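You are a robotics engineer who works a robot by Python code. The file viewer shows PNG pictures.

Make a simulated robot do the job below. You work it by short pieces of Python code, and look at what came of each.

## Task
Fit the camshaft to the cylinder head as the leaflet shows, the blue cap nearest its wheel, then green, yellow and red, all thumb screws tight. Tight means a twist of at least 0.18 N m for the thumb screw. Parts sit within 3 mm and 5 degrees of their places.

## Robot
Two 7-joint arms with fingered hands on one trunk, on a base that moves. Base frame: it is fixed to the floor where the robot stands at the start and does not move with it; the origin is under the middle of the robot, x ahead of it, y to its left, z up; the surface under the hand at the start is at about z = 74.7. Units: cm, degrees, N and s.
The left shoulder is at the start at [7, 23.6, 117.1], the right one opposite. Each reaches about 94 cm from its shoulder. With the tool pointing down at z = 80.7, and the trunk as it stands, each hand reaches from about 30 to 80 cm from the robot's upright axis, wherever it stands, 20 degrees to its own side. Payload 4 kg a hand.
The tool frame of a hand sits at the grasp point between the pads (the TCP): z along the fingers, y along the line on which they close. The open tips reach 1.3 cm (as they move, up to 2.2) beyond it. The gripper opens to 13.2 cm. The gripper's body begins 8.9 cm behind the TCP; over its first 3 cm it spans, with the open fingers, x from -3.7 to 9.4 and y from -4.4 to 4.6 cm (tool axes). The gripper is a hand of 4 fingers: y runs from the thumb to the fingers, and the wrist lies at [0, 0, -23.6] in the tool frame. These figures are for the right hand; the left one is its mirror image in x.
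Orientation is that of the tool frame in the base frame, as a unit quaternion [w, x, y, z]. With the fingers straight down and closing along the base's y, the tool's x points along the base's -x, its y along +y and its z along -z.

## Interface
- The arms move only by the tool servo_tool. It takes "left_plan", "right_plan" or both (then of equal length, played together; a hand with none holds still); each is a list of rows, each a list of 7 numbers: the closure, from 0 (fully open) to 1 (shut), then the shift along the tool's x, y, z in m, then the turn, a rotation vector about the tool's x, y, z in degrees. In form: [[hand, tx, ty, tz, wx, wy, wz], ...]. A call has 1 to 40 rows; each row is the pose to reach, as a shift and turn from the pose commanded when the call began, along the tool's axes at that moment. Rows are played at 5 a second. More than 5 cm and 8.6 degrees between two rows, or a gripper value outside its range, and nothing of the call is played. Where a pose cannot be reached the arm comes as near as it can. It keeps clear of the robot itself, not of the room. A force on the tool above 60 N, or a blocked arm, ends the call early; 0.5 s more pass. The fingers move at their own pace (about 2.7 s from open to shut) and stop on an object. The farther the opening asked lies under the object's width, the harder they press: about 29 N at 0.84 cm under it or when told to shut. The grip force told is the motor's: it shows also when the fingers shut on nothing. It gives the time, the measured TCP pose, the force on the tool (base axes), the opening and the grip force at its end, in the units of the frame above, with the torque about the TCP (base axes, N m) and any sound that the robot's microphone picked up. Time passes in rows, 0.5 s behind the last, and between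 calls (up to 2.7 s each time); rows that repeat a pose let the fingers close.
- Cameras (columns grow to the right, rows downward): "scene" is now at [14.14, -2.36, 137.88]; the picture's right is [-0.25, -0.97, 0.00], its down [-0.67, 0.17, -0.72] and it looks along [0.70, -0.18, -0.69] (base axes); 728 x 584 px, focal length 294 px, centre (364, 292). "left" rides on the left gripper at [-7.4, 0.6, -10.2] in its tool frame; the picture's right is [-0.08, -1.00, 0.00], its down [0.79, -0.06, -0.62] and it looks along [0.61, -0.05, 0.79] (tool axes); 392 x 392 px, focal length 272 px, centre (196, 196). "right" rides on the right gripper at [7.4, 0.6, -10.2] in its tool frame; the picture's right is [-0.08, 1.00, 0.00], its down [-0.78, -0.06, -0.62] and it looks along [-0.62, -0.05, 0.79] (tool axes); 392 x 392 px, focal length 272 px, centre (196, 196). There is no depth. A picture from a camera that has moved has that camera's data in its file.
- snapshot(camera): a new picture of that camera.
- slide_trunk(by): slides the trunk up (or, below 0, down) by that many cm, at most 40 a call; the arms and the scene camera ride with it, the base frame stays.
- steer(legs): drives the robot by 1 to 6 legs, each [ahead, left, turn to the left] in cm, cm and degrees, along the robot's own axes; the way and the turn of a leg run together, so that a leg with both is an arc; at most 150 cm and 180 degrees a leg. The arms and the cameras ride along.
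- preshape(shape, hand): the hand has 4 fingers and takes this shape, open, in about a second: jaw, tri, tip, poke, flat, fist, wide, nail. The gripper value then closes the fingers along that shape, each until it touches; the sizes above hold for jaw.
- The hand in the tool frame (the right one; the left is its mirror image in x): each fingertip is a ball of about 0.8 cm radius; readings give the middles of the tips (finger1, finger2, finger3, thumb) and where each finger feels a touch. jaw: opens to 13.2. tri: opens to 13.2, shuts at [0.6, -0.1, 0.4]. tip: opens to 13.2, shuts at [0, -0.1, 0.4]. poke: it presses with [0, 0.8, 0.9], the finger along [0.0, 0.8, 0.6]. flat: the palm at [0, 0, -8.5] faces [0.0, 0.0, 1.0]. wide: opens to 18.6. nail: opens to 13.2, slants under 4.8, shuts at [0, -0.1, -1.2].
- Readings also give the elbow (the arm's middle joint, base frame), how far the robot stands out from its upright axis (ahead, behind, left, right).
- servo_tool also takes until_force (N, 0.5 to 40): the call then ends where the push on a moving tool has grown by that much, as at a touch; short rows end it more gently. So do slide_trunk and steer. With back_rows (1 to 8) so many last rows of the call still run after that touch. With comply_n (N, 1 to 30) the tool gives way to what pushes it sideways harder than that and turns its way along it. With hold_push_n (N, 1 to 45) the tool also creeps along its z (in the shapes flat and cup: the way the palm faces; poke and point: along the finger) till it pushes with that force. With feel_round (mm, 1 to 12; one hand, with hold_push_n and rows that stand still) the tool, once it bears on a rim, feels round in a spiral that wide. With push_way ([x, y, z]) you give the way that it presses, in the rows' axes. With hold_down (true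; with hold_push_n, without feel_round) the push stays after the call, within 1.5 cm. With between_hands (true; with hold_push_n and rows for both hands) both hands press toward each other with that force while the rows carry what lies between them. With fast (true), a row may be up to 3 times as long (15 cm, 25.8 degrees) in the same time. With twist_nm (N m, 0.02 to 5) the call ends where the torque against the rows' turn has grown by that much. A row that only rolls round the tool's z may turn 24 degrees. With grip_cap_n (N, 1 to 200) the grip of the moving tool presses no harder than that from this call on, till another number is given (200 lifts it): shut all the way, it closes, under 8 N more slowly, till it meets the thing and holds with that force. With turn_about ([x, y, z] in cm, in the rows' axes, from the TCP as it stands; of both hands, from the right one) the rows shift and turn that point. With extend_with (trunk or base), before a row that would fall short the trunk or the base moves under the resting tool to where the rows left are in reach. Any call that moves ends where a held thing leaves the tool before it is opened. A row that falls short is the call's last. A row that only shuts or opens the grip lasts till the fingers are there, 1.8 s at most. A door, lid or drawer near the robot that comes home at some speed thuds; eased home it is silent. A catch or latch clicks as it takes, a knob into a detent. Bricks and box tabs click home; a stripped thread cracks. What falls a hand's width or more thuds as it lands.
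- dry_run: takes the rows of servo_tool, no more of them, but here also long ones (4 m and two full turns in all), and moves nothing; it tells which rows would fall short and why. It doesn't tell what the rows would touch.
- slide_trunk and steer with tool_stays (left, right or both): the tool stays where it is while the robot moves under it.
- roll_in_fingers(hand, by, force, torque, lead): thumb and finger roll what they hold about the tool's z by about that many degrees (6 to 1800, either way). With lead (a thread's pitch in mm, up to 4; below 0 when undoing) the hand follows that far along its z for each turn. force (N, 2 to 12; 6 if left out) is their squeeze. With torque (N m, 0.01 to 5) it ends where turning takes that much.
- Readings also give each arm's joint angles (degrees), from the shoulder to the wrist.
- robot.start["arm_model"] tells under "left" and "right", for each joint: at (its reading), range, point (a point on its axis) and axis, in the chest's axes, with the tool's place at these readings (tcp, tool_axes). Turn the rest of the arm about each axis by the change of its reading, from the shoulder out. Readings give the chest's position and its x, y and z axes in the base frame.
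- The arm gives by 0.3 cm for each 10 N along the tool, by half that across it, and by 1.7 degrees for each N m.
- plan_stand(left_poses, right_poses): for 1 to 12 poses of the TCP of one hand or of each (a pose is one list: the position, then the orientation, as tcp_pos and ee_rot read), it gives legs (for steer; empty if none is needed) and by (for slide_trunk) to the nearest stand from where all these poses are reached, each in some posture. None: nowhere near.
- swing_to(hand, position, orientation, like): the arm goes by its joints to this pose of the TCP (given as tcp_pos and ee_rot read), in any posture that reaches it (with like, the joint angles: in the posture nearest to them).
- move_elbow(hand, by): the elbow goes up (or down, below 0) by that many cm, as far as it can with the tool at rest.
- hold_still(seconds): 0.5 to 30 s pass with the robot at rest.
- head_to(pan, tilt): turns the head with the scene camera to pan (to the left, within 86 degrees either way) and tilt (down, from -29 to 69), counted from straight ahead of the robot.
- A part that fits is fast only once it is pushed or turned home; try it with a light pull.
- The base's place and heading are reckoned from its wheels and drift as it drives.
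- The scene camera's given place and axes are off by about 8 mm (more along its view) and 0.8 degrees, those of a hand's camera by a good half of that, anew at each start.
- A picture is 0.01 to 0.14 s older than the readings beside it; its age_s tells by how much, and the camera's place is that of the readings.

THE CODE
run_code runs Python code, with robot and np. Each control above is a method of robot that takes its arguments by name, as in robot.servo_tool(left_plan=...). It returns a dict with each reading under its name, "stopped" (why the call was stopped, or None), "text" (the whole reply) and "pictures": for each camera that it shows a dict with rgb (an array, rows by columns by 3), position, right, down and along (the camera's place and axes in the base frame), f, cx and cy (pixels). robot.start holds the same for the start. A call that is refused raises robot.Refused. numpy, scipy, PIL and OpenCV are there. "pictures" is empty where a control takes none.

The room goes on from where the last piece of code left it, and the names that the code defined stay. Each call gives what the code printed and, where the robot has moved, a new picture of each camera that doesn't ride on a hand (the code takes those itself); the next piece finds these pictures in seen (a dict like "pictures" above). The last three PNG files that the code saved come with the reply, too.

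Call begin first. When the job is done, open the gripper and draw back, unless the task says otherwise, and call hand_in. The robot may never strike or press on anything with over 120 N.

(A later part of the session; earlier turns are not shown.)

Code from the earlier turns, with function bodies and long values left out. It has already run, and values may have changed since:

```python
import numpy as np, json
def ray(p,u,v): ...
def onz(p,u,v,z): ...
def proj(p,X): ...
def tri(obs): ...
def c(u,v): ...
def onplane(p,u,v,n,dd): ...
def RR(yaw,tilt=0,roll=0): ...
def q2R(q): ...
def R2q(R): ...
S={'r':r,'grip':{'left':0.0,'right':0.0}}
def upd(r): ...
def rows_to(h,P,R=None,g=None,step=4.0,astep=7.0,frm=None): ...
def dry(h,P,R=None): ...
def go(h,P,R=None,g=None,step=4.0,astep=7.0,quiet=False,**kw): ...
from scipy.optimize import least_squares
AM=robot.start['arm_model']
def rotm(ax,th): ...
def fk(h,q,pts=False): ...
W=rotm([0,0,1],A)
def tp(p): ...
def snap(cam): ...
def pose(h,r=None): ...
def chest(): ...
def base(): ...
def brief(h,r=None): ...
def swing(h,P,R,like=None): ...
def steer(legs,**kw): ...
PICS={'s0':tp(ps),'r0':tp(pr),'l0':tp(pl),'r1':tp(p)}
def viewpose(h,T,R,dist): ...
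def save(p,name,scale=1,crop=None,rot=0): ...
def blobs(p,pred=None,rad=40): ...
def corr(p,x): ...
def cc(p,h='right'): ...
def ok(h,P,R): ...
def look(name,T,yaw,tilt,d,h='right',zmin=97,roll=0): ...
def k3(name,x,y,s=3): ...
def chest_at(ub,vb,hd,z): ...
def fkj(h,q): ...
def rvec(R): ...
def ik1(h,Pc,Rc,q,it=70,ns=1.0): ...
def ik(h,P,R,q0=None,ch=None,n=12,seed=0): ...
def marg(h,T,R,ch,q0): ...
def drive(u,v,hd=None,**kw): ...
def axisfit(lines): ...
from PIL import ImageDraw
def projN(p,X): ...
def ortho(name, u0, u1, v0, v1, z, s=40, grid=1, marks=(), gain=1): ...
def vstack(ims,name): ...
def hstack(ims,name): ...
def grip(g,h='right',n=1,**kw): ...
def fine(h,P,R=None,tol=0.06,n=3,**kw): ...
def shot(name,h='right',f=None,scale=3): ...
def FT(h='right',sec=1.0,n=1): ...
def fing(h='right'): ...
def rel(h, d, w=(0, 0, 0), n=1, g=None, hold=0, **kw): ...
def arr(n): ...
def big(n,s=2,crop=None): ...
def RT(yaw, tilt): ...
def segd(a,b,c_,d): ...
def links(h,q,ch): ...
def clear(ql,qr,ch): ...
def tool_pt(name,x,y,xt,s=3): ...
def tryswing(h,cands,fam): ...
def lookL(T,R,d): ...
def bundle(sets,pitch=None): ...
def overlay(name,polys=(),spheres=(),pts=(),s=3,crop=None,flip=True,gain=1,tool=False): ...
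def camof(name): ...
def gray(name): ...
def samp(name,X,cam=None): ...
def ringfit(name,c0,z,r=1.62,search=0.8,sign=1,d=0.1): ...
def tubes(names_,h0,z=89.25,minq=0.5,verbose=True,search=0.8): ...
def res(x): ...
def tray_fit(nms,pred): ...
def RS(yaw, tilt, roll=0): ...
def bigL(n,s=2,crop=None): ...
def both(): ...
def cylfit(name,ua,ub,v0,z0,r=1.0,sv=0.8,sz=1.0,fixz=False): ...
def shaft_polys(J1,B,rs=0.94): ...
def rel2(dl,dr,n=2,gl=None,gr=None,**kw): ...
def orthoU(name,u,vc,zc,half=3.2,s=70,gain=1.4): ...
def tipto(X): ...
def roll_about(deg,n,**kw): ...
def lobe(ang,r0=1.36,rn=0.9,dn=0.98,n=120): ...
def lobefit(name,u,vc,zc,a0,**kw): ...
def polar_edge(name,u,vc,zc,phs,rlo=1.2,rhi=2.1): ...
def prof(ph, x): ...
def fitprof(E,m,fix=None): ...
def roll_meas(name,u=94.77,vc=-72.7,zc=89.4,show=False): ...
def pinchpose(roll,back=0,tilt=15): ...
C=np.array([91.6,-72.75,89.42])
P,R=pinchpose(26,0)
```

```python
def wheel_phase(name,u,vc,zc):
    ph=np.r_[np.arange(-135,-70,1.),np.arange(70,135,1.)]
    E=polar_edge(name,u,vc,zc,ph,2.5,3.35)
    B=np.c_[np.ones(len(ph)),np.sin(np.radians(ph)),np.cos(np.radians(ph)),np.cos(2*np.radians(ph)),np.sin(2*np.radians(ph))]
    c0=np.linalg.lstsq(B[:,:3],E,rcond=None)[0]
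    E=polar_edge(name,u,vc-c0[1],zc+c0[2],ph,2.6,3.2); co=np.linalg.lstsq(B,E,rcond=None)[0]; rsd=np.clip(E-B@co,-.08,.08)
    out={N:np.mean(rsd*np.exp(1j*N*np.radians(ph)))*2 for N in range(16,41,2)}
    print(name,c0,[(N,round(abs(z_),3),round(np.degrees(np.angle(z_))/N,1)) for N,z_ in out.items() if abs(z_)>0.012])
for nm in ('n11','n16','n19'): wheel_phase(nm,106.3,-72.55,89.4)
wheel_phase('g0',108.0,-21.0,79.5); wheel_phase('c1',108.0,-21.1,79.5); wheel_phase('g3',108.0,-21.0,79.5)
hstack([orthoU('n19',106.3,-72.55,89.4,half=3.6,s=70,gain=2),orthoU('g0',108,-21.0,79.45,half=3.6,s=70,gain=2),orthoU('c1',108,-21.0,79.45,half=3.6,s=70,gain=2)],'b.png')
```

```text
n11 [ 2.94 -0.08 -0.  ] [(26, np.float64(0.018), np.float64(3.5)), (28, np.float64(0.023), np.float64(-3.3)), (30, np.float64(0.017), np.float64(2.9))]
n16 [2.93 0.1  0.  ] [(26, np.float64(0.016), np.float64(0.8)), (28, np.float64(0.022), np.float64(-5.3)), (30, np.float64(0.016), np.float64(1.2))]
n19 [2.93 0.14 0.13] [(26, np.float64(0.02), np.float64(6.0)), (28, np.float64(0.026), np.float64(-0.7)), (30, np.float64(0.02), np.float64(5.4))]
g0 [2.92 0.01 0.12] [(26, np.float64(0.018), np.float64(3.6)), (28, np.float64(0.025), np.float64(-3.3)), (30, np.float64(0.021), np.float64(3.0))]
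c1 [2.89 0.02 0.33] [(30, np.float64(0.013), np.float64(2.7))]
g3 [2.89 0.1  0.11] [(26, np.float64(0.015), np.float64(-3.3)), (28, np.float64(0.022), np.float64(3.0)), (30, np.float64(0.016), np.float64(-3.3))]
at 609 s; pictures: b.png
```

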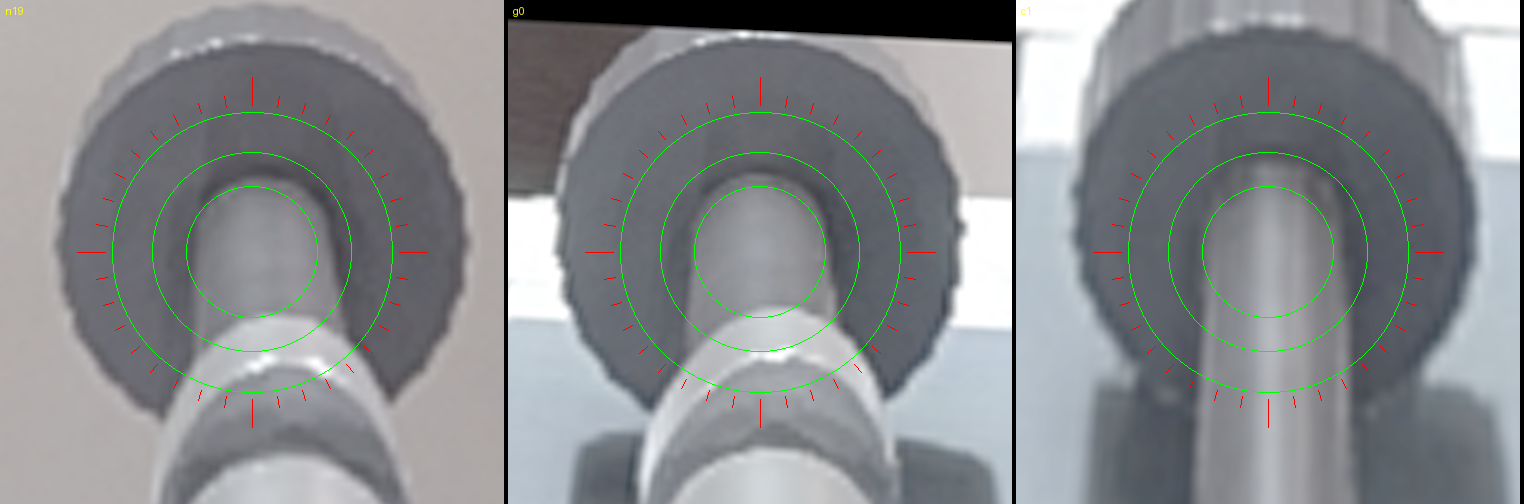

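```python
print(brief('right')); print(brief('left')); print(base(), chest())
print(list(PICS.keys()))
```

```text
right t 609.2 pos [ 89.3  -72.24  92.1 ] z [0.242, 0.002, -0.97] yaw 0.0 F [ 0.3 -0.5 -0.3] M [ 0.03 -0.01  0.01] w 13.12 gf 0.2 J [97.8, 13.7, -120.1, 39.8, -68.3, 14.8, 56.9] stop None
None
left t 609.2 pos [ 50.07 -60.02 104.1 ] z [0.263, -0.001, -0.965] yaw -0.1 F [-0.1  0.3  0. ] M [ 0.02  0.03 -0.01] w 3.35 gf 0.1 J [124.4, 20.5, -107.0, 121.0, -65.1, 10.2, -105.2] stop None
None
[  9.13 -82.53  26.6 ] (array([  9.54, -82.44, 123.37]), array([[ 0.89, -0.45,  0.  ],
       [ 0.45,  0.89,  0.  ],
       [-0.  ,  0.  ,  1.  ]]))
['s0', 'r0', 'l0', 'r1', 'leaf1', 'leaf3', 'leaf6', 'leaf4', 't1', 't2', 'h1', 'h2', 'c1', 'c2', 'shape_jaw', 'shape_tri', 'shape_tip', 'shape_nail', 'g0', 'g1', 'g2', 'g3', 'g4', 'g5', 'g6', 'g7', 'g8', 's1', 'back1', 'back2', 'cal0', 'cal1', 'cal2', 'cal3', 'cal4', 'cal5', 'cal6', 'cal7', 'cal8', 'cal9', 'base1', 'm0', 'm1', 'c3', 'c4', 'base2', 'lc0', 'lc1', 'lc2', 'lc3', 'lc4', 'lc5', 'lc6', 'lc7', 'lc8', 'd0', 'd1', 'd2', 'd3', 'd4', 'base3', 'e3', 'e4', 'e5', 'e1', 'e2', 'f1', 'f2', 'f3', 'k0r', 'k0l', 'k1r', 'k1l', 'k2r', 'k2l', 'k3r', 'k3l', 'k4r', 'k4l', 'k5r', 'k5l', 'k6r', 'k6l', 'k7r', 'k7l', 'k8r', 'k8l', 'k9r', 'k9l', 'k10r', 'k10l', 'k11l', 'k12l', 'k12r', 'k13l', 'k13r', 'k14l', 'k14r', 'n1', 'n2', 'n3', 'n4', 'n5', 'n6', 'n7', 'n8', 'n9', 'n10', 'n11', 'n12', 'n13', 'n14', 'n15', 'n16', 'n17', 'n18', 'n19']
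at 609 s; pictures: none, as the robot has not moved
```

```python
from PIL import Image
for n in ['leaf3','leaf4','leaf6']:
    im=Image.fromarray(PICS[n]['rgb']); print(im.size)
    im.resize((im.size[0]*3,im.size[1]*3),Image.LANCZOS).rotate(180).save(n+'_x.png')
```

```text
(392, 392)
(392, 392)
(392, 392)
at 609 s; pictures: leaf3_x.png, leaf4_x.png, leaf6_x.png
```

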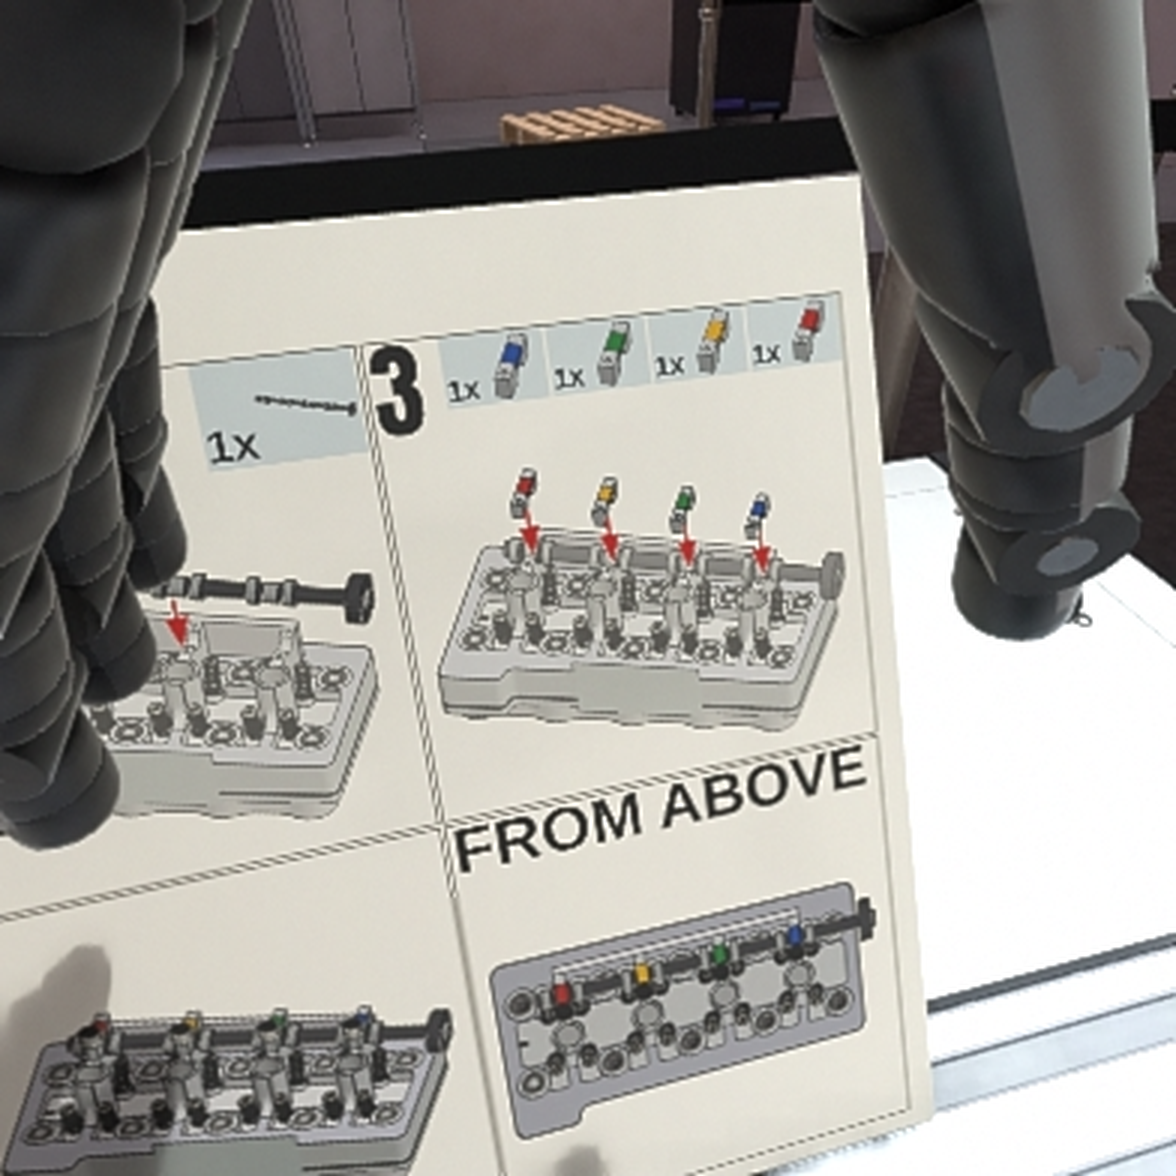

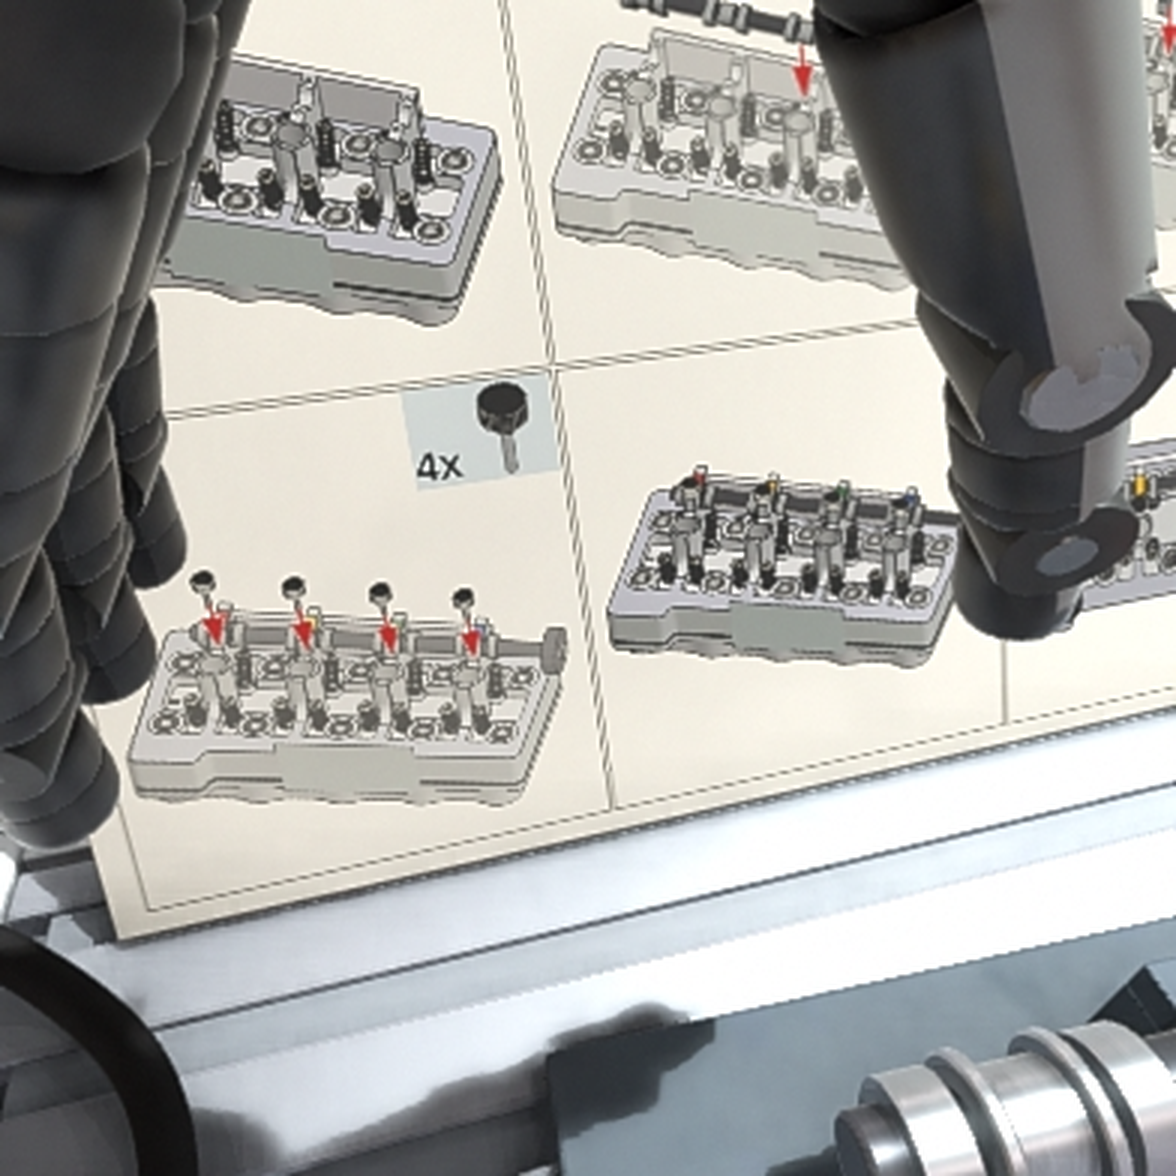

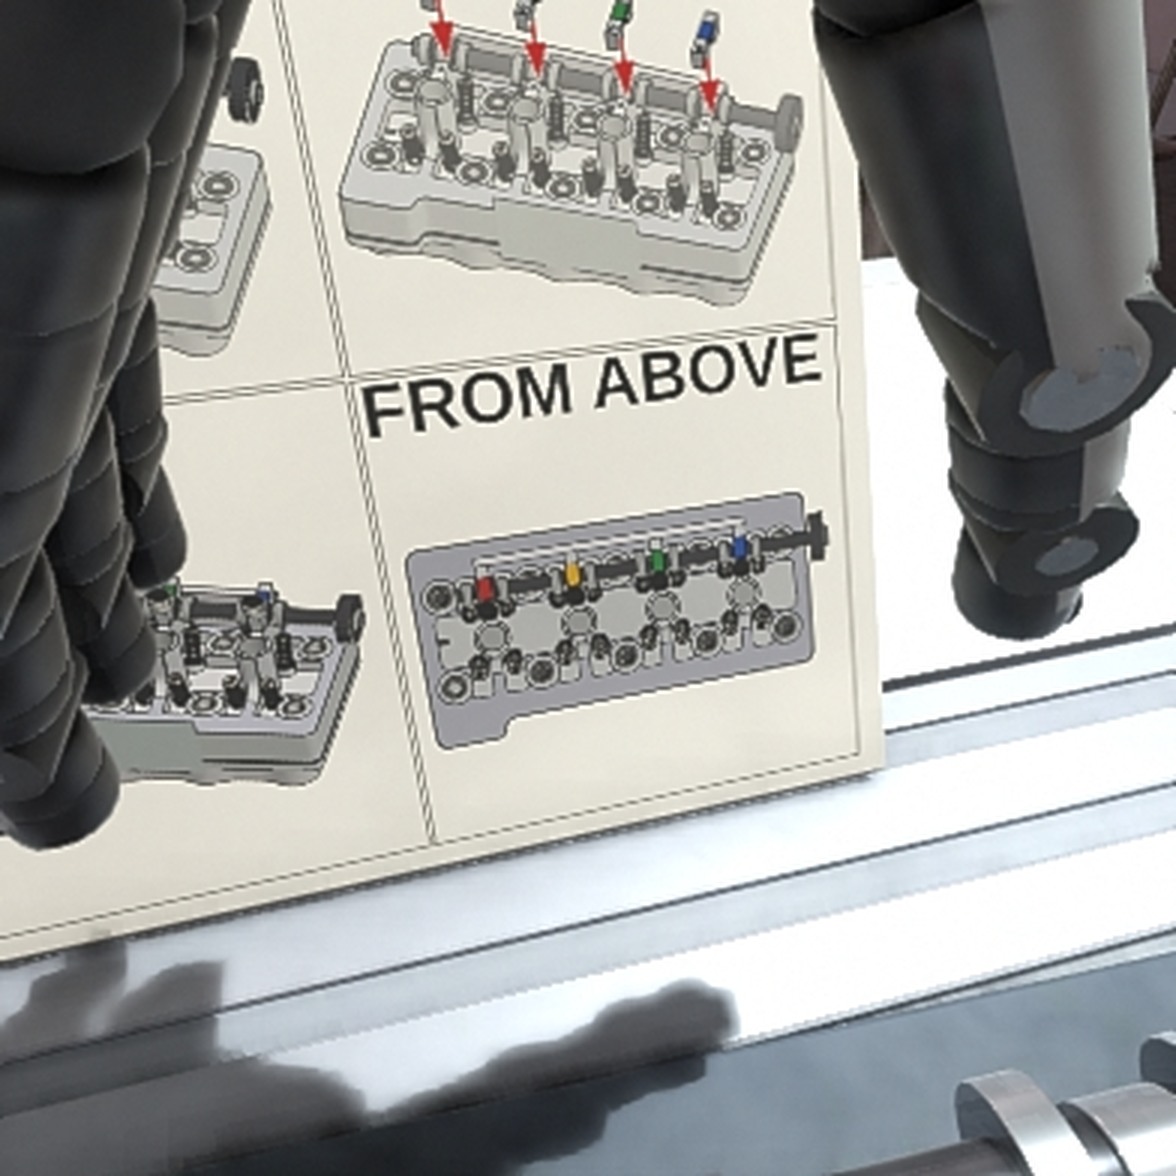

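```python
hstack([big(n,2) for n in ['t1','t2']],'a.png')
hstack([big(n,2) for n in ['c1','c2']],'b.png')
hstack([big(n,2) for n in ['c3','c4']],'c.png')
```

```text
at 609 s; pictures: a.png, b.png, c.png
```

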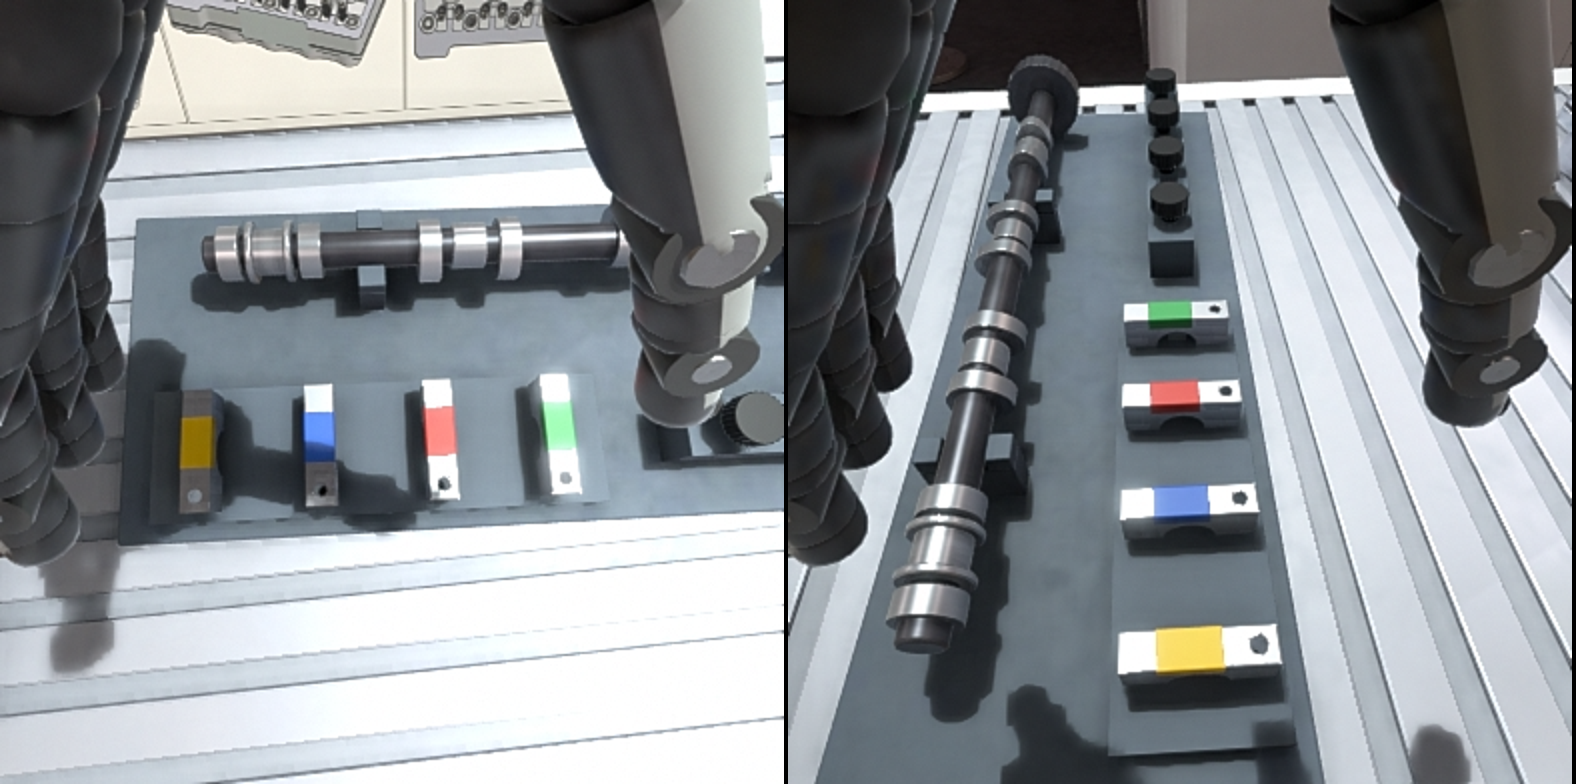

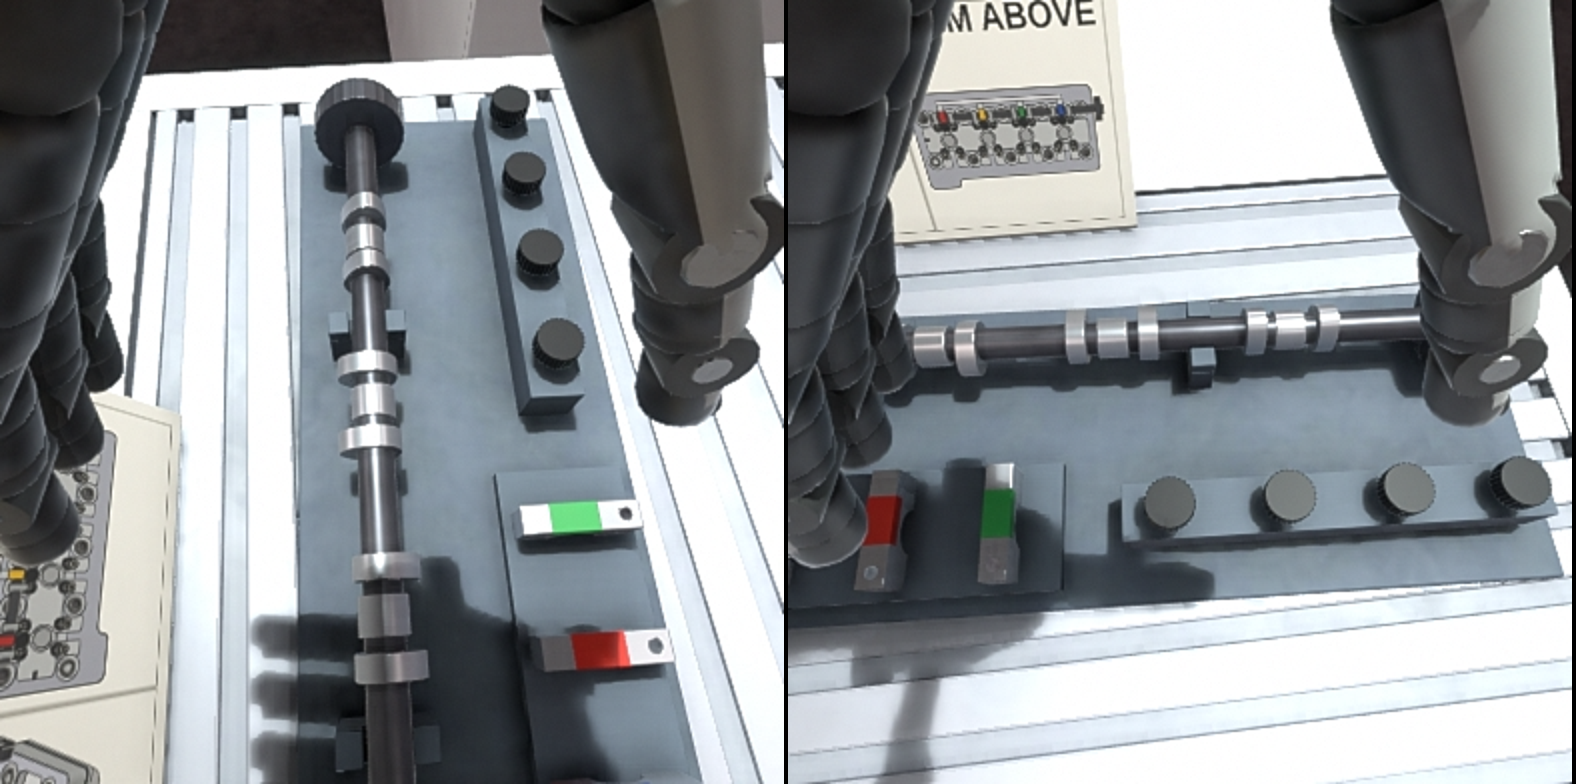

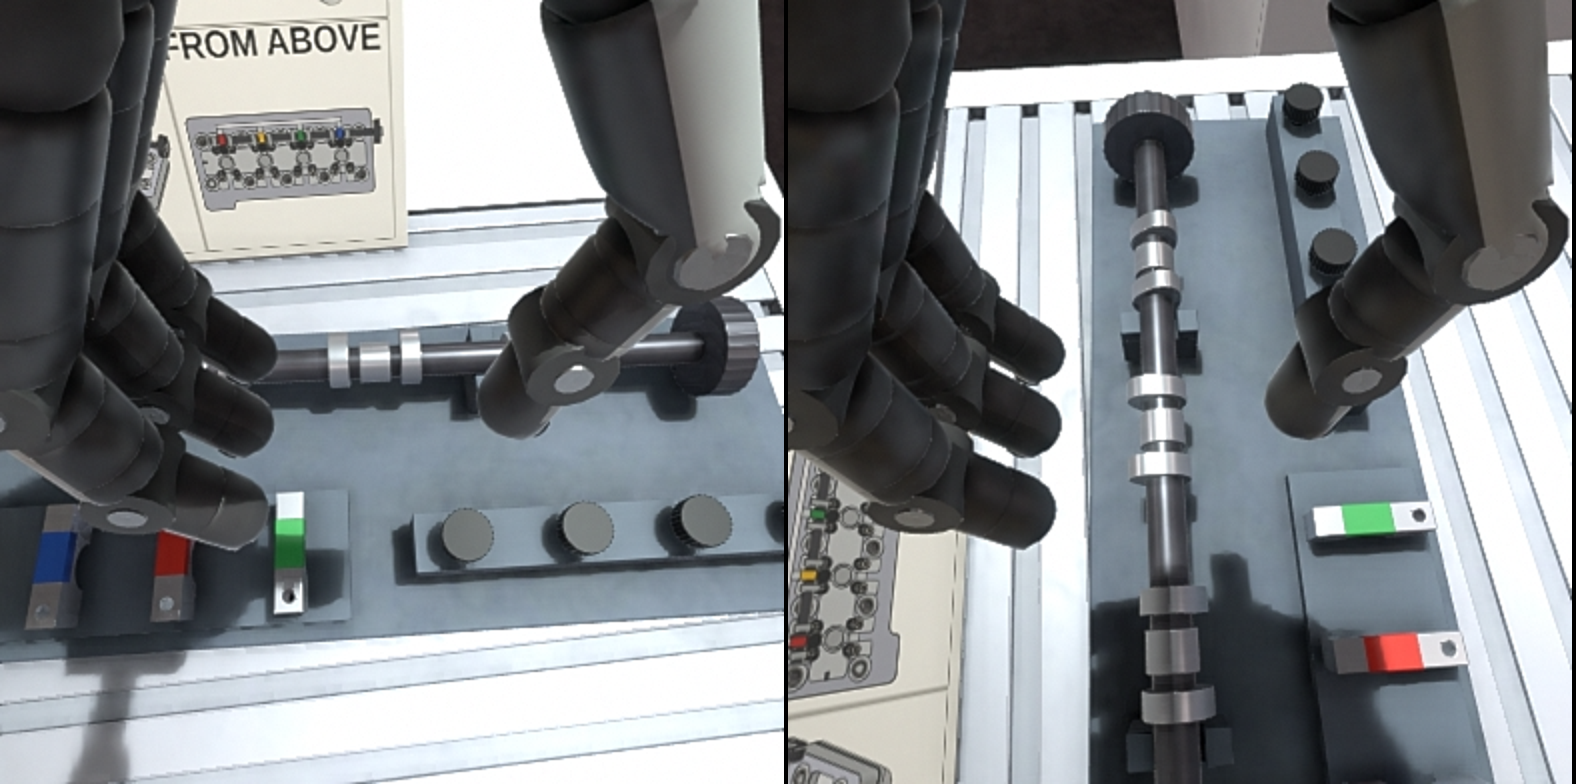

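```python
hstack([big(n,2) for n in ['h1','h2']],'a.png')
hstack([big(n,2) for n in ['f1','f2']],'b.png')
hstack([big(n,2) for n in ['n19','shape_tip']],'c.png')
```

```text
at 609 s; pictures: a.png, b.png, c.png
```

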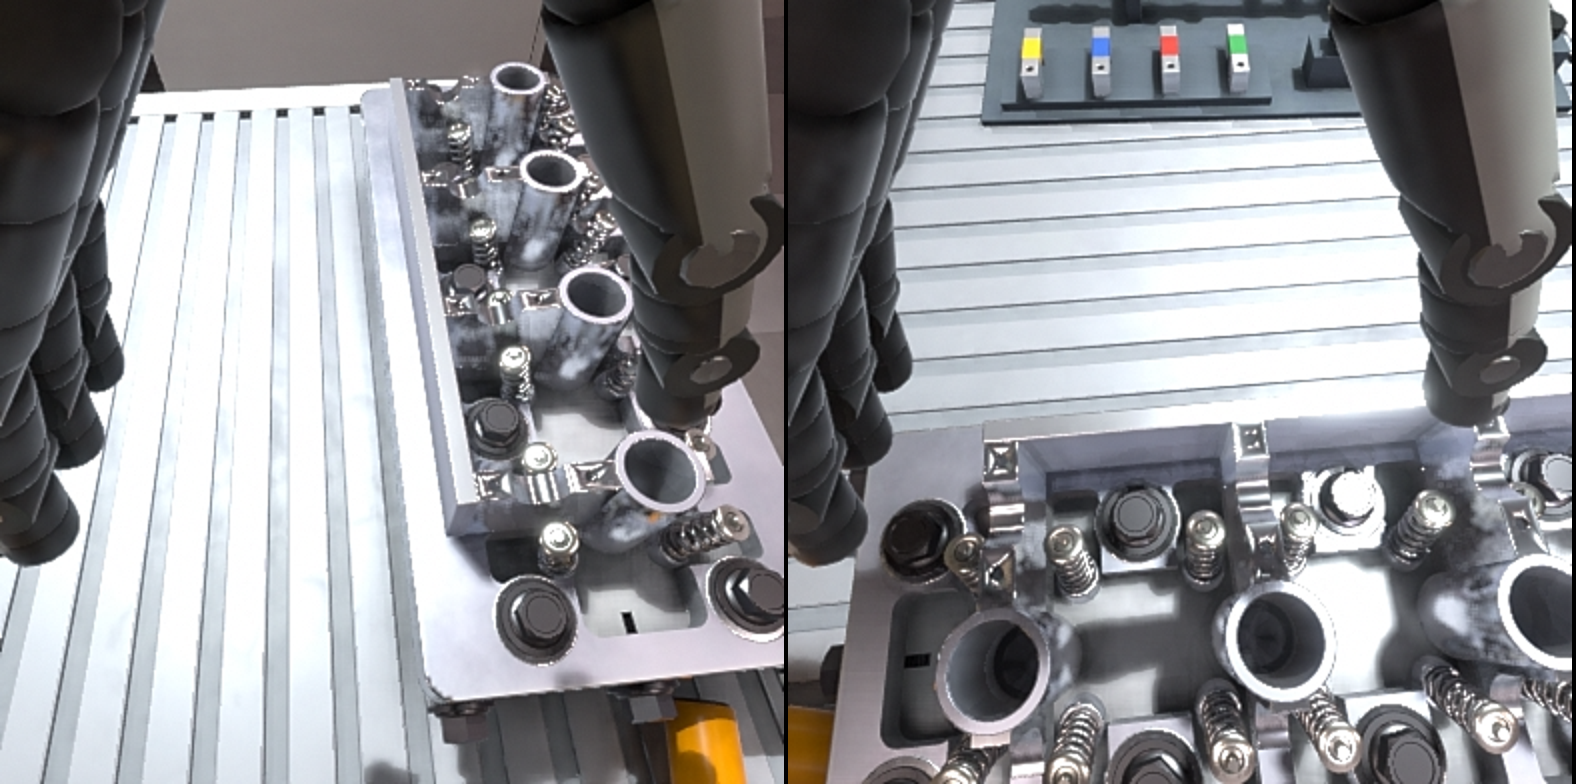

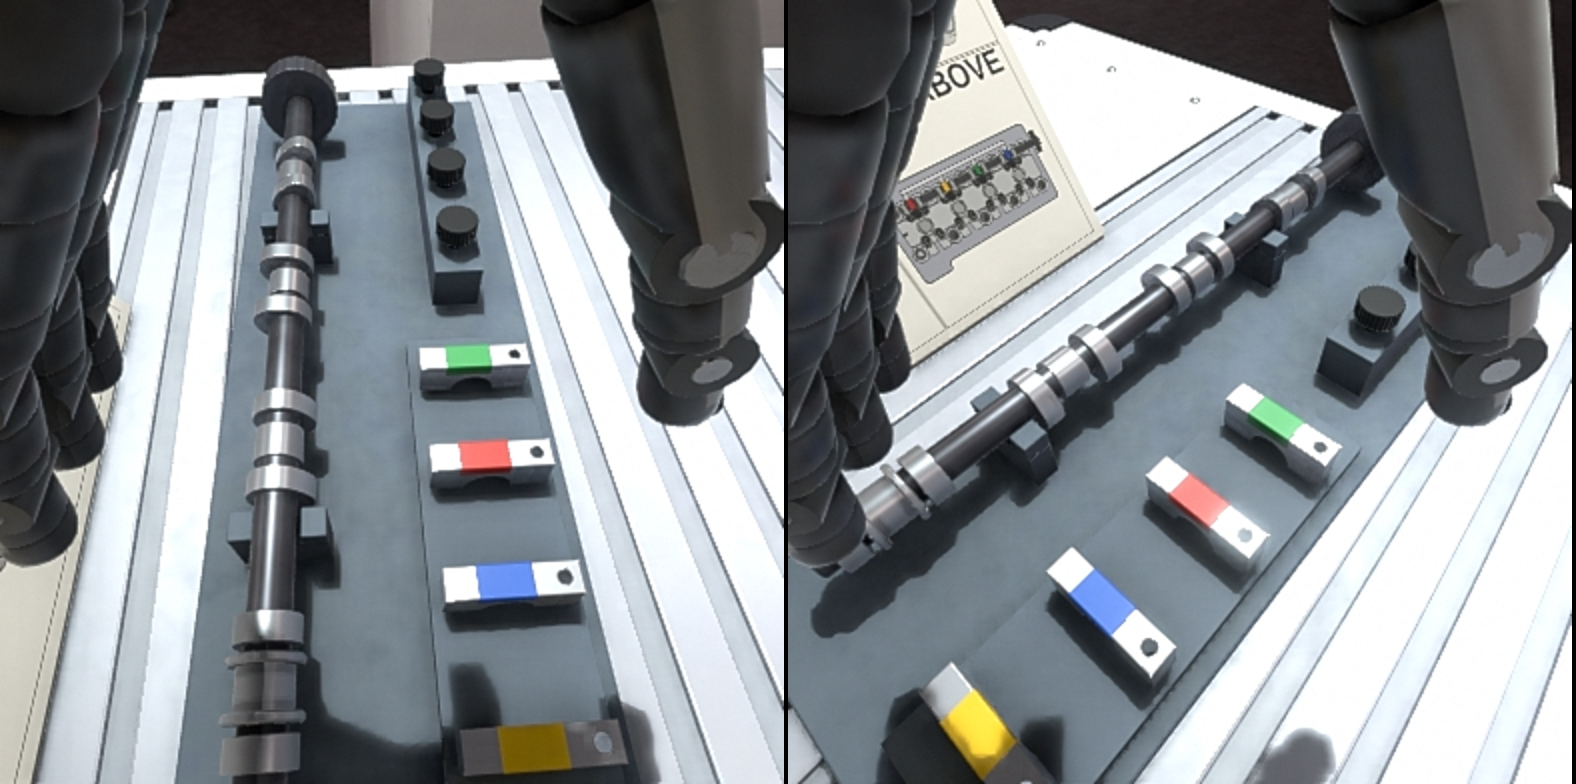

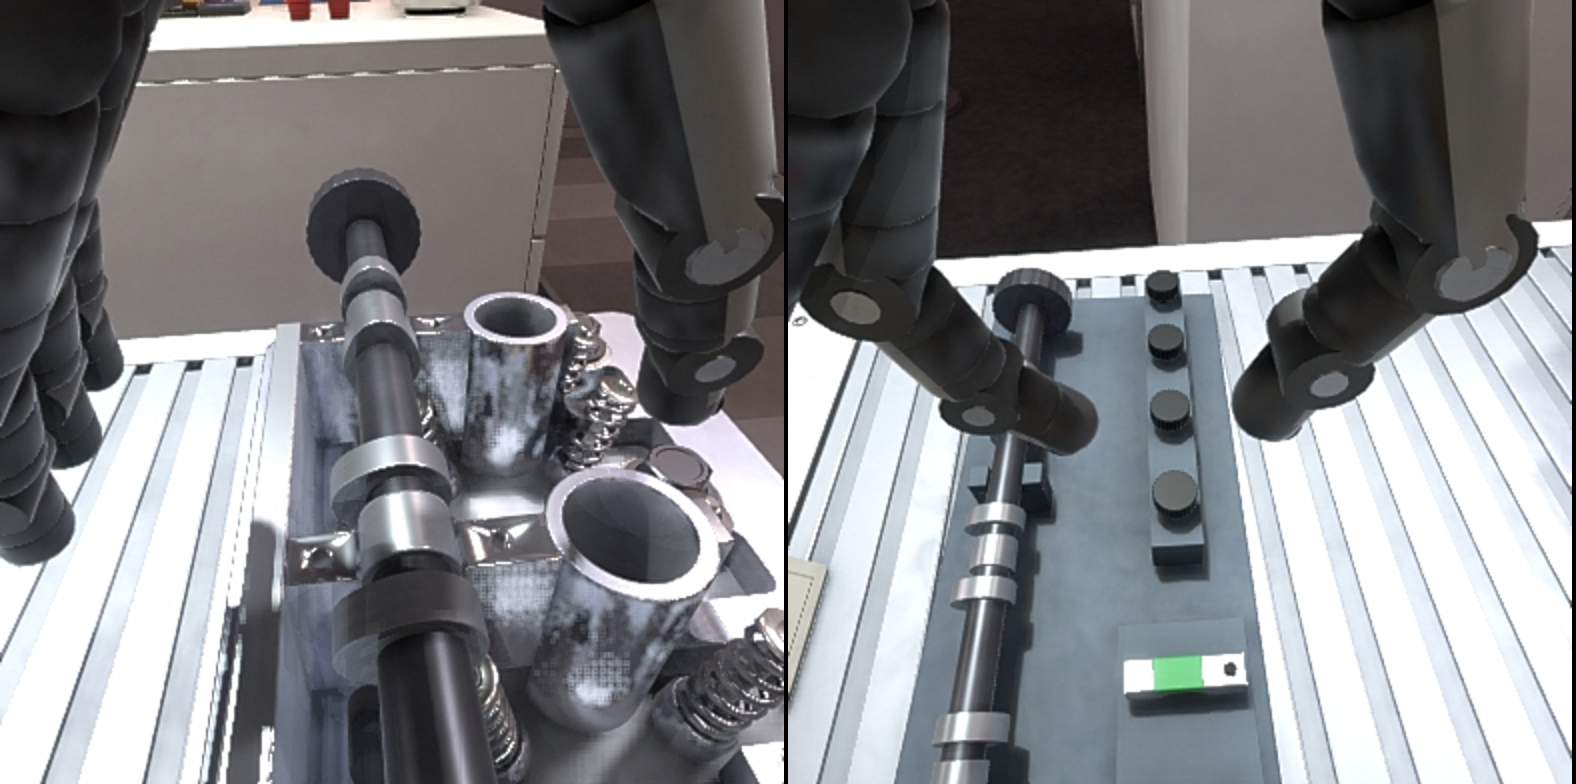

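```python
p,R=pose('right')
go('right',p+[-2,0,10],R,step=3,until_force=10)
r=upd(robot.slide_trunk(by=139-chest()[0][2])); brief('right'); brief('left'); print(chest()[0])
b=base(); hd=b[2]
Rz=rotm([0,0,1],np.radians(hd))
T=np.r_[b[:2],0]+Rz@np.array([55.5,-36.1,123]); print(T, ok('right',T,RR(hd+40)))
```

```text
right t 613.7 pos [ 87.17 -72.2  102.14] z [0.241, 0.004, -0.971] yaw 0.1 F [ 0.1 -0.2 -1. ] M [ 0.05  0.02 -0.01] w 13.12 gf 0.1 J [109.2, 16.2, -119.4, 49.0, -76.1, 17.4, 59.5] stop None
right t 616.3 pos [ 87.35 -71.99 117.8 ] z [0.242, 0.002, -0.97] yaw 0.0 F [ 0.4 -0.7 -0.6] M [-0.   -0.02 -0.02] w 13.12 gf 0.0 J [108.8, 16.2, -119.1, 48.8, -76.1, 17.0, 59.4] stop None
left t 616.3 pos [ 50.16 -59.9  119.82] z [0.261, -0.003, -0.965] yaw -0.1 F [ 0.3 -0.6  0. ] M [0.04 0.02 0.  ] w 3.35 gf 0.0 J [124.4, 20.6, -106.9, 121.1, -65.1, 10.2, -105.2] stop None
[  9.64 -82.36 139.14]
[ 74.92 -89.97 123.  ] True
at 616 s; pictures: scene
```

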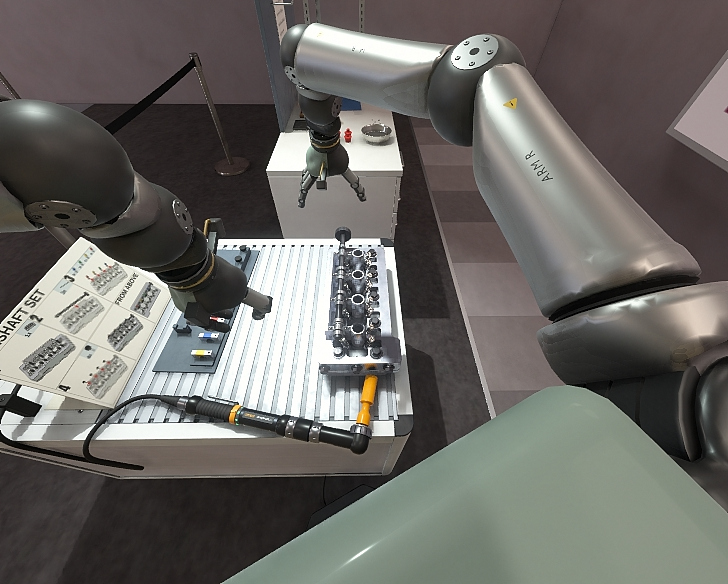

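```python
go('right',T,RR(hd+40),step=4,until_force=15)
drive(6.0,-45,60)
brief('right'); brief('left')
```

```text
right t 625.9 pos [ 74.78 -90.13 123.34] z [-0.002, -0.001, -1.0] yaw 66.2 F [-0.7 -0.3 -0.4] M [ 0.01 -0.03  0.  ] w 13.12 gf 0.0 J [135.0, 43.3, -134.1, 91.0, -79.6, 30.7, -1.5] stop None
base [  5.2  -44.16  60.5 ] stop None
right t 630.1 pos [ 63.92 -13.59 123.3 ] z [-0.004, -0.001, -1.0] yaw 100.6 F [-0.4 -0.1 -0.3] M [ 0.02 -0.   -0.01] w 13.12 gf 0.0 J [135.0, 43.3, -134.1, 90.9, -79.7, 30.8, -2.0] stop None
left t 630.1 pos [ 26.81  -2.62 119.92] z [0.222, 0.147, -0.964] yaw 33.9 F [-0.4 -0.5  0.3] M [ 0.01  0.04 -0.03] w 3.37 gf 0.0 J [124.3, 20.6, -106.9, 120.9, -65.1, 10.3, -105.4] stop None
at 630 s; pictures: scene
```

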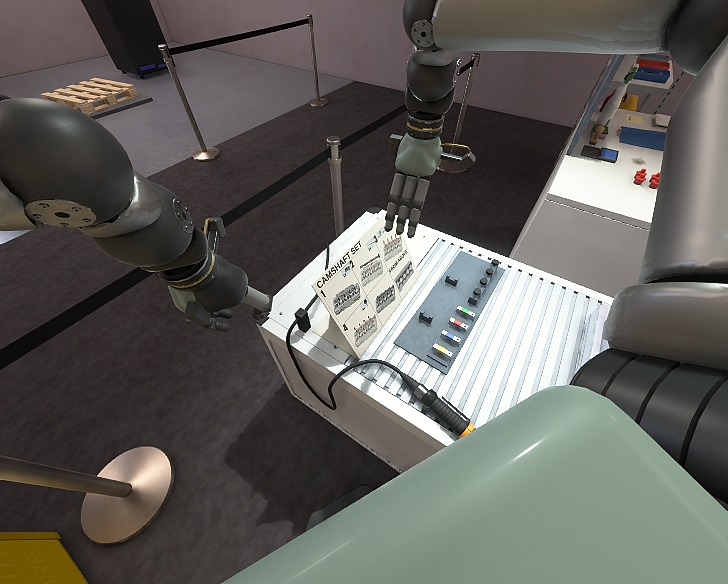

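```python
F2=np.array([135,43,105,75,48,42,109.]);F3=np.array([0,120,-48,75,-50,41,47.])
b=np.r_[base()[:2],0]
okk=tryswing('right',[(b+[79,5,118],30),(b+[77,5,119],30),(b+[80,0,118],20)],F3)
print(okk)
if okk:
    print(tryswing('right',[(b+[82,-10,116],0),(b+[84,-10,116],0),(b+[87,-10,115],0)],F2))
```

```text
right t 637.0 pos [ 84.35 -39.24 117.83] z [0.0, 0.0, -1.0] yaw 30.1 F [-1.   0.8 -0.3] M [-0.02 -0.04  0.  ] w 13.12 gf 0.0 J [-21.1, 127.9, -13.2, 81.0, -56.0, 40.2, 37.3] stop None
True
no ik [ 87.2  -54.16 116.  ]
no ik [ 89.2  -54.16 116.  ]
no ik [ 92.2  -54.16 115.  ]
False
at 637 s; pictures: scene
```

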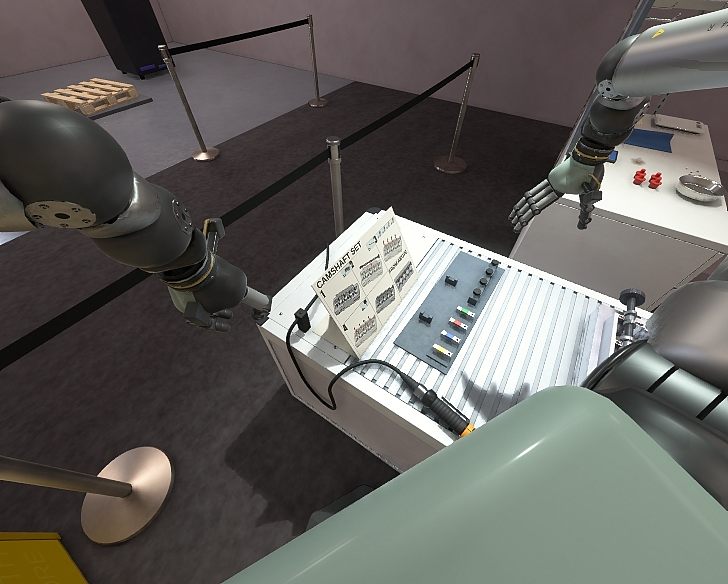

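```python
print(chest()[0], AM['right']['range'])
for T in [b+[82,-10,116],b+[87,-10,115]]:
    for o in ik('right',T,RR(0),F2,n=30): print(T,round(o[0]),o[1].round(0),o[2].round(0))
```

```text
[  5.73 -44.04 139.38] [[-66.0, 170.0], [-23.0, 147.0], [-147.0, 147.0], [2.0, 144.0], [-84.0, 84.0], [-115.0, 115.0], [-172.0, 172.0]]
at 637 s; pictures: none, as the robot has not moved
```

```python
ch=chest()
for z in [105,110,116,120]:
    print(z,[(du,dv,marg('right',b+[du,dv,z],RR(0),ch,F2)[0]) for du in (70,76,82,87) for dv in (-10,0)])
q,e,Pp=ik1('right',ch[1].T@(b+[82,-10,116]-ch[0]),ch[1].T@RR(0),F2); print(q,e)
print(ik('right',pose('right')[0],pose('right')[1],F3,n=5))
```

```text
105 [(70, -10, -1), (70, 0, -1), (76, -10, -1), (76, 0, -1), (82, -10, -1), (82, 0, -1), (87, -10, -1), (87, 0, -1)]
110 [(70, -10, -1), (70, 0, -1), (76, -10, -1), (76, 0, -1), (82, -10, -1), (82, 0, -1), (87, -10, -1), (87, 0, -1)]
116 [(70, -10, -1), (70, 0, -1), (76, -10, -1), (76, 0, -1), (82, -10, -1), (82, 0, -1), (87, -10, -1), (87, 0, -1)]
120 [(70, -10, -1), (70, 0, -1), (76, -10, -1), (76, 0, -1), (82, -10, -1), (82, 0, -1), (87, -10, -1), (87, 0, -1)]
[133.79  37.7  108.64  75.27  49.29  43.54 117.25] 0.18986410903893455
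[]
at 637 s; pictures: none, as the robot has not moved
```

```python
print(ch[1]@ch[1].T, np.round(ch[1],4).tolist())
print({k:v for k,v in S['r'].items() if 'chest' in k})
q,e,Pp=ik1('right',ch[1].T@(b+[82,-10,116]-ch[0]),ch[1].T@RR(0),F2); print(q,e)
ch2=chest_at(*ch[0][:2],base()[2],ch[0][2])
q,e,Pp=ik1('right',ch2[1].T@(b+[82,-10,116]-ch2[0]),ch2[1].T@RR(0),F2); print(q,e)
```

```text
[[ 1.  0. -0.]
 [ 0.  1. -0.]
 [-0. -0.  1.]] [[0.489, -0.8722, 0.003], [0.8722, 0.489, 0.0018], [-0.0031, 0.0018, 1.0]]
{'chest position': [16.29, -41.32, 139.38], 'chest axes': [[0.2618, 0.9651, -0.0031], [-0.9651, 0.2618, 0.0018], [0.0025, 0.0025, 1.0]]}
[133.79  37.7  108.64  75.27  49.29  43.54 117.25] 0.18986410903893455
[133.28  37.58 109.09  75.2   49.24  43.56 117.19] 4.2186137559376095e-14
at 637 s; pictures: none, as the robot has not moved
```

```python
def chest():
    r=S['r']; M=W.T@np.array(r['chest axes']).T; U_,_,Vt=np.linalg.svd(M)
    return W.T@np.array(r['chest position']),U_@Vt
print(tryswing('right',[(b+[82,-10,116],0),(b+[84,-10,116],0),(b+[87,-10,115],0)],F2))
```

```text
refused [ 87.2  -54.16 116.  ] [133.72  37.68 108.64  75.23  49.33  43.57 117.14] it found no way there; nothing moved
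right t 645.1 pos [ 89.13 -54.11 115.95] z [-0.004, 0.002, -1.0] yaw -0.2 F [-0.1 -0.4 -0.8] M [-0.01  0.    0.03] w 13.12 gf 0.1 J [136.1, 41.3, 111.8, 70.0, 45.0, 48.5, 116.1] stop None
True
at 645 s; pictures: scene
```

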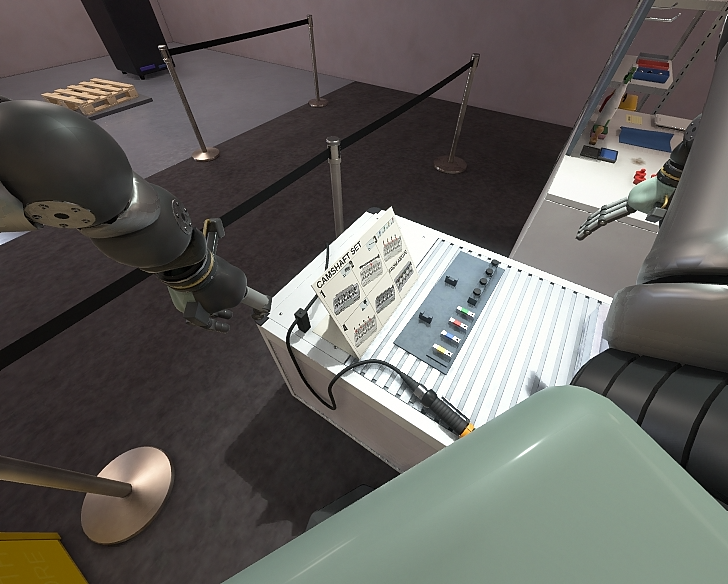

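```python
tg=[(64.3,-30.5,78.5),(70.3,-30.6,78.5),(82.2,-31,78.5),(64.3,-30.5,90),(82.2,-31,90),(66.8,-73,90.8),(77,-73,90.8),(87.2,-72.8,90.8),(97.4,-72.7,90.8),(66.8,-73,98),(97.4,-72.7,98)]
for hd_ in (52,60):
  for vb in (-52,-48,-44):
    for z in (110,114,118):
        ch=chest_at(10.5,vb,hd_,z)
        print(hd_,vb,z,[marg('right',t,RR(0),ch,F2)[0] for t in tg])
```

```text
52 -52 110 [0, 6, 11, -1, 9, 16, 27, 30, 23, 20, 23]
52 -52 114 [0, 6, 11, 0, 10, 15, 29, 31, 21, 17, 23]
52 -52 118 [1, 7, 10, 0, 11, 16, 30, 32, 18, 16, 23]
52 -48 110 [1, 7, 14, -1, 14, 19, 27, 30, 24, 23, 24]
52 -48 114 [1, 7, 14, 0, 14, 19, 28, 31, 22, 20, 25]
52 -48 118 [2, 8, 13, 0, 14, 19, 30, 32, 19, 19, 24]
52 -44 110 [2, 8, 17, 0, 18, 23, 26, 29, 24, 23, 22]
52 -44 114 [3, 9, 17, 0, 18, 22, 28, 30, 22, 24, 25]
52 -44 118 [3, 9, 16, 1, 18, 23, 30, 32, 17, 23, 24]
60 -52 110 [5, 12, 16, 2, 16, 17, 26, 28, 23, 20, 14]
60 -52 114 [6, 13, 15, 3, 16, 16, 28, 30, 29, 18, 19]
60 -52 118 [7, 13, 14, 4, 16, 16, 30, 32, 32, 16, 24]
60 -48 110 [6, 13, 19, 2, 21, 20, 25, 26, 18, 23, 10]
60 -48 114 [7, 14, 18, 4, 21, 20, 27, 29, 24, 22, 14]
60 -48 118 [8, 15, 17, 5, 20, 20, 29, 31, 31, 20, 19]
60 -44 110 [8, 15, 22, 3, 25, 23, 24, 22, 12, 22, 5]
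60 -44 114 [9, 16, 20, 5, 24, 24, 25, 27, 18, 23, 9]
60 -44 118 [10, 17, 19, 7, 23, 25, 27, 29, 25, 24, 13]
at 645 s; pictures: none, as the robot has not moved
```

```python
drive(10.2,-45,until_force=12)
print([x.round(0) for x in links('right',S['r']['right_joint angles'],chest())])
p,R=pose('right'); go('right',[84,-52,122],RR(0),step=3,until_force=12)
r=upd(robot.slide_trunk(by=118-chest()[0][2],until_force=12)); brief('right'); brief('left'); print(chest()[0],base())
print([x.round(0) for x in links('right',S['r']['right_joint angles'],chest())])
```

```text
base [ 10.24 -44.77  60.9 ] stop None
[array([ 35., -50., 139.]), array([ 65., -47., 156.]), array([ 89., -58., 145.]), array([ 94., -55., 140.]), array([ 94., -55., 116.])]
right t 652.2 pos [ 83.66 -52.09 122.04] z [0.002, 0.004, -1.0] yaw -0.2 F [ 0.4 -0.2  1. ] M [-0.01  0.01  0.03] w 13.12 gf 0.1 J [141.5, 20.3, 102.0, 98.5, 48.3, 41.5, 111.1] stop None
right t 665.9 pos [ 83.75 -52.09 100.83] z [0.002, 0.004, -1.0] yaw -0.2 F [0.3 0.  0.1] M [ 0.   -0.02 -0.01] w 13.12 gf 0.1 J [141.0, 20.4, 101.8, 98.4, 48.9, 41.2, 111.4] stop None
left t 665.9 pos [31.63 -3.35 98.6 ] z [0.22, 0.147, -0.964] yaw 34.0 F [-0.4  0.5  1. ] M [ 0.    0.01 -0.02] w 3.37 gf 0.0 J [124.1, 20.6, -107.4, 120.8, -64.8, 9.9, -105.6] stop None
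[ 10.58 -44.88 118.23] [ 10.21 -44.78  60.9 ]
[array([ 34., -51., 118.]), array([ 57., -40., 142.]), array([ 79., -55., 130.]), array([ 83., -53., 125.]), array([ 83., -52., 101.])]
at 666 s; pictures: scene
```

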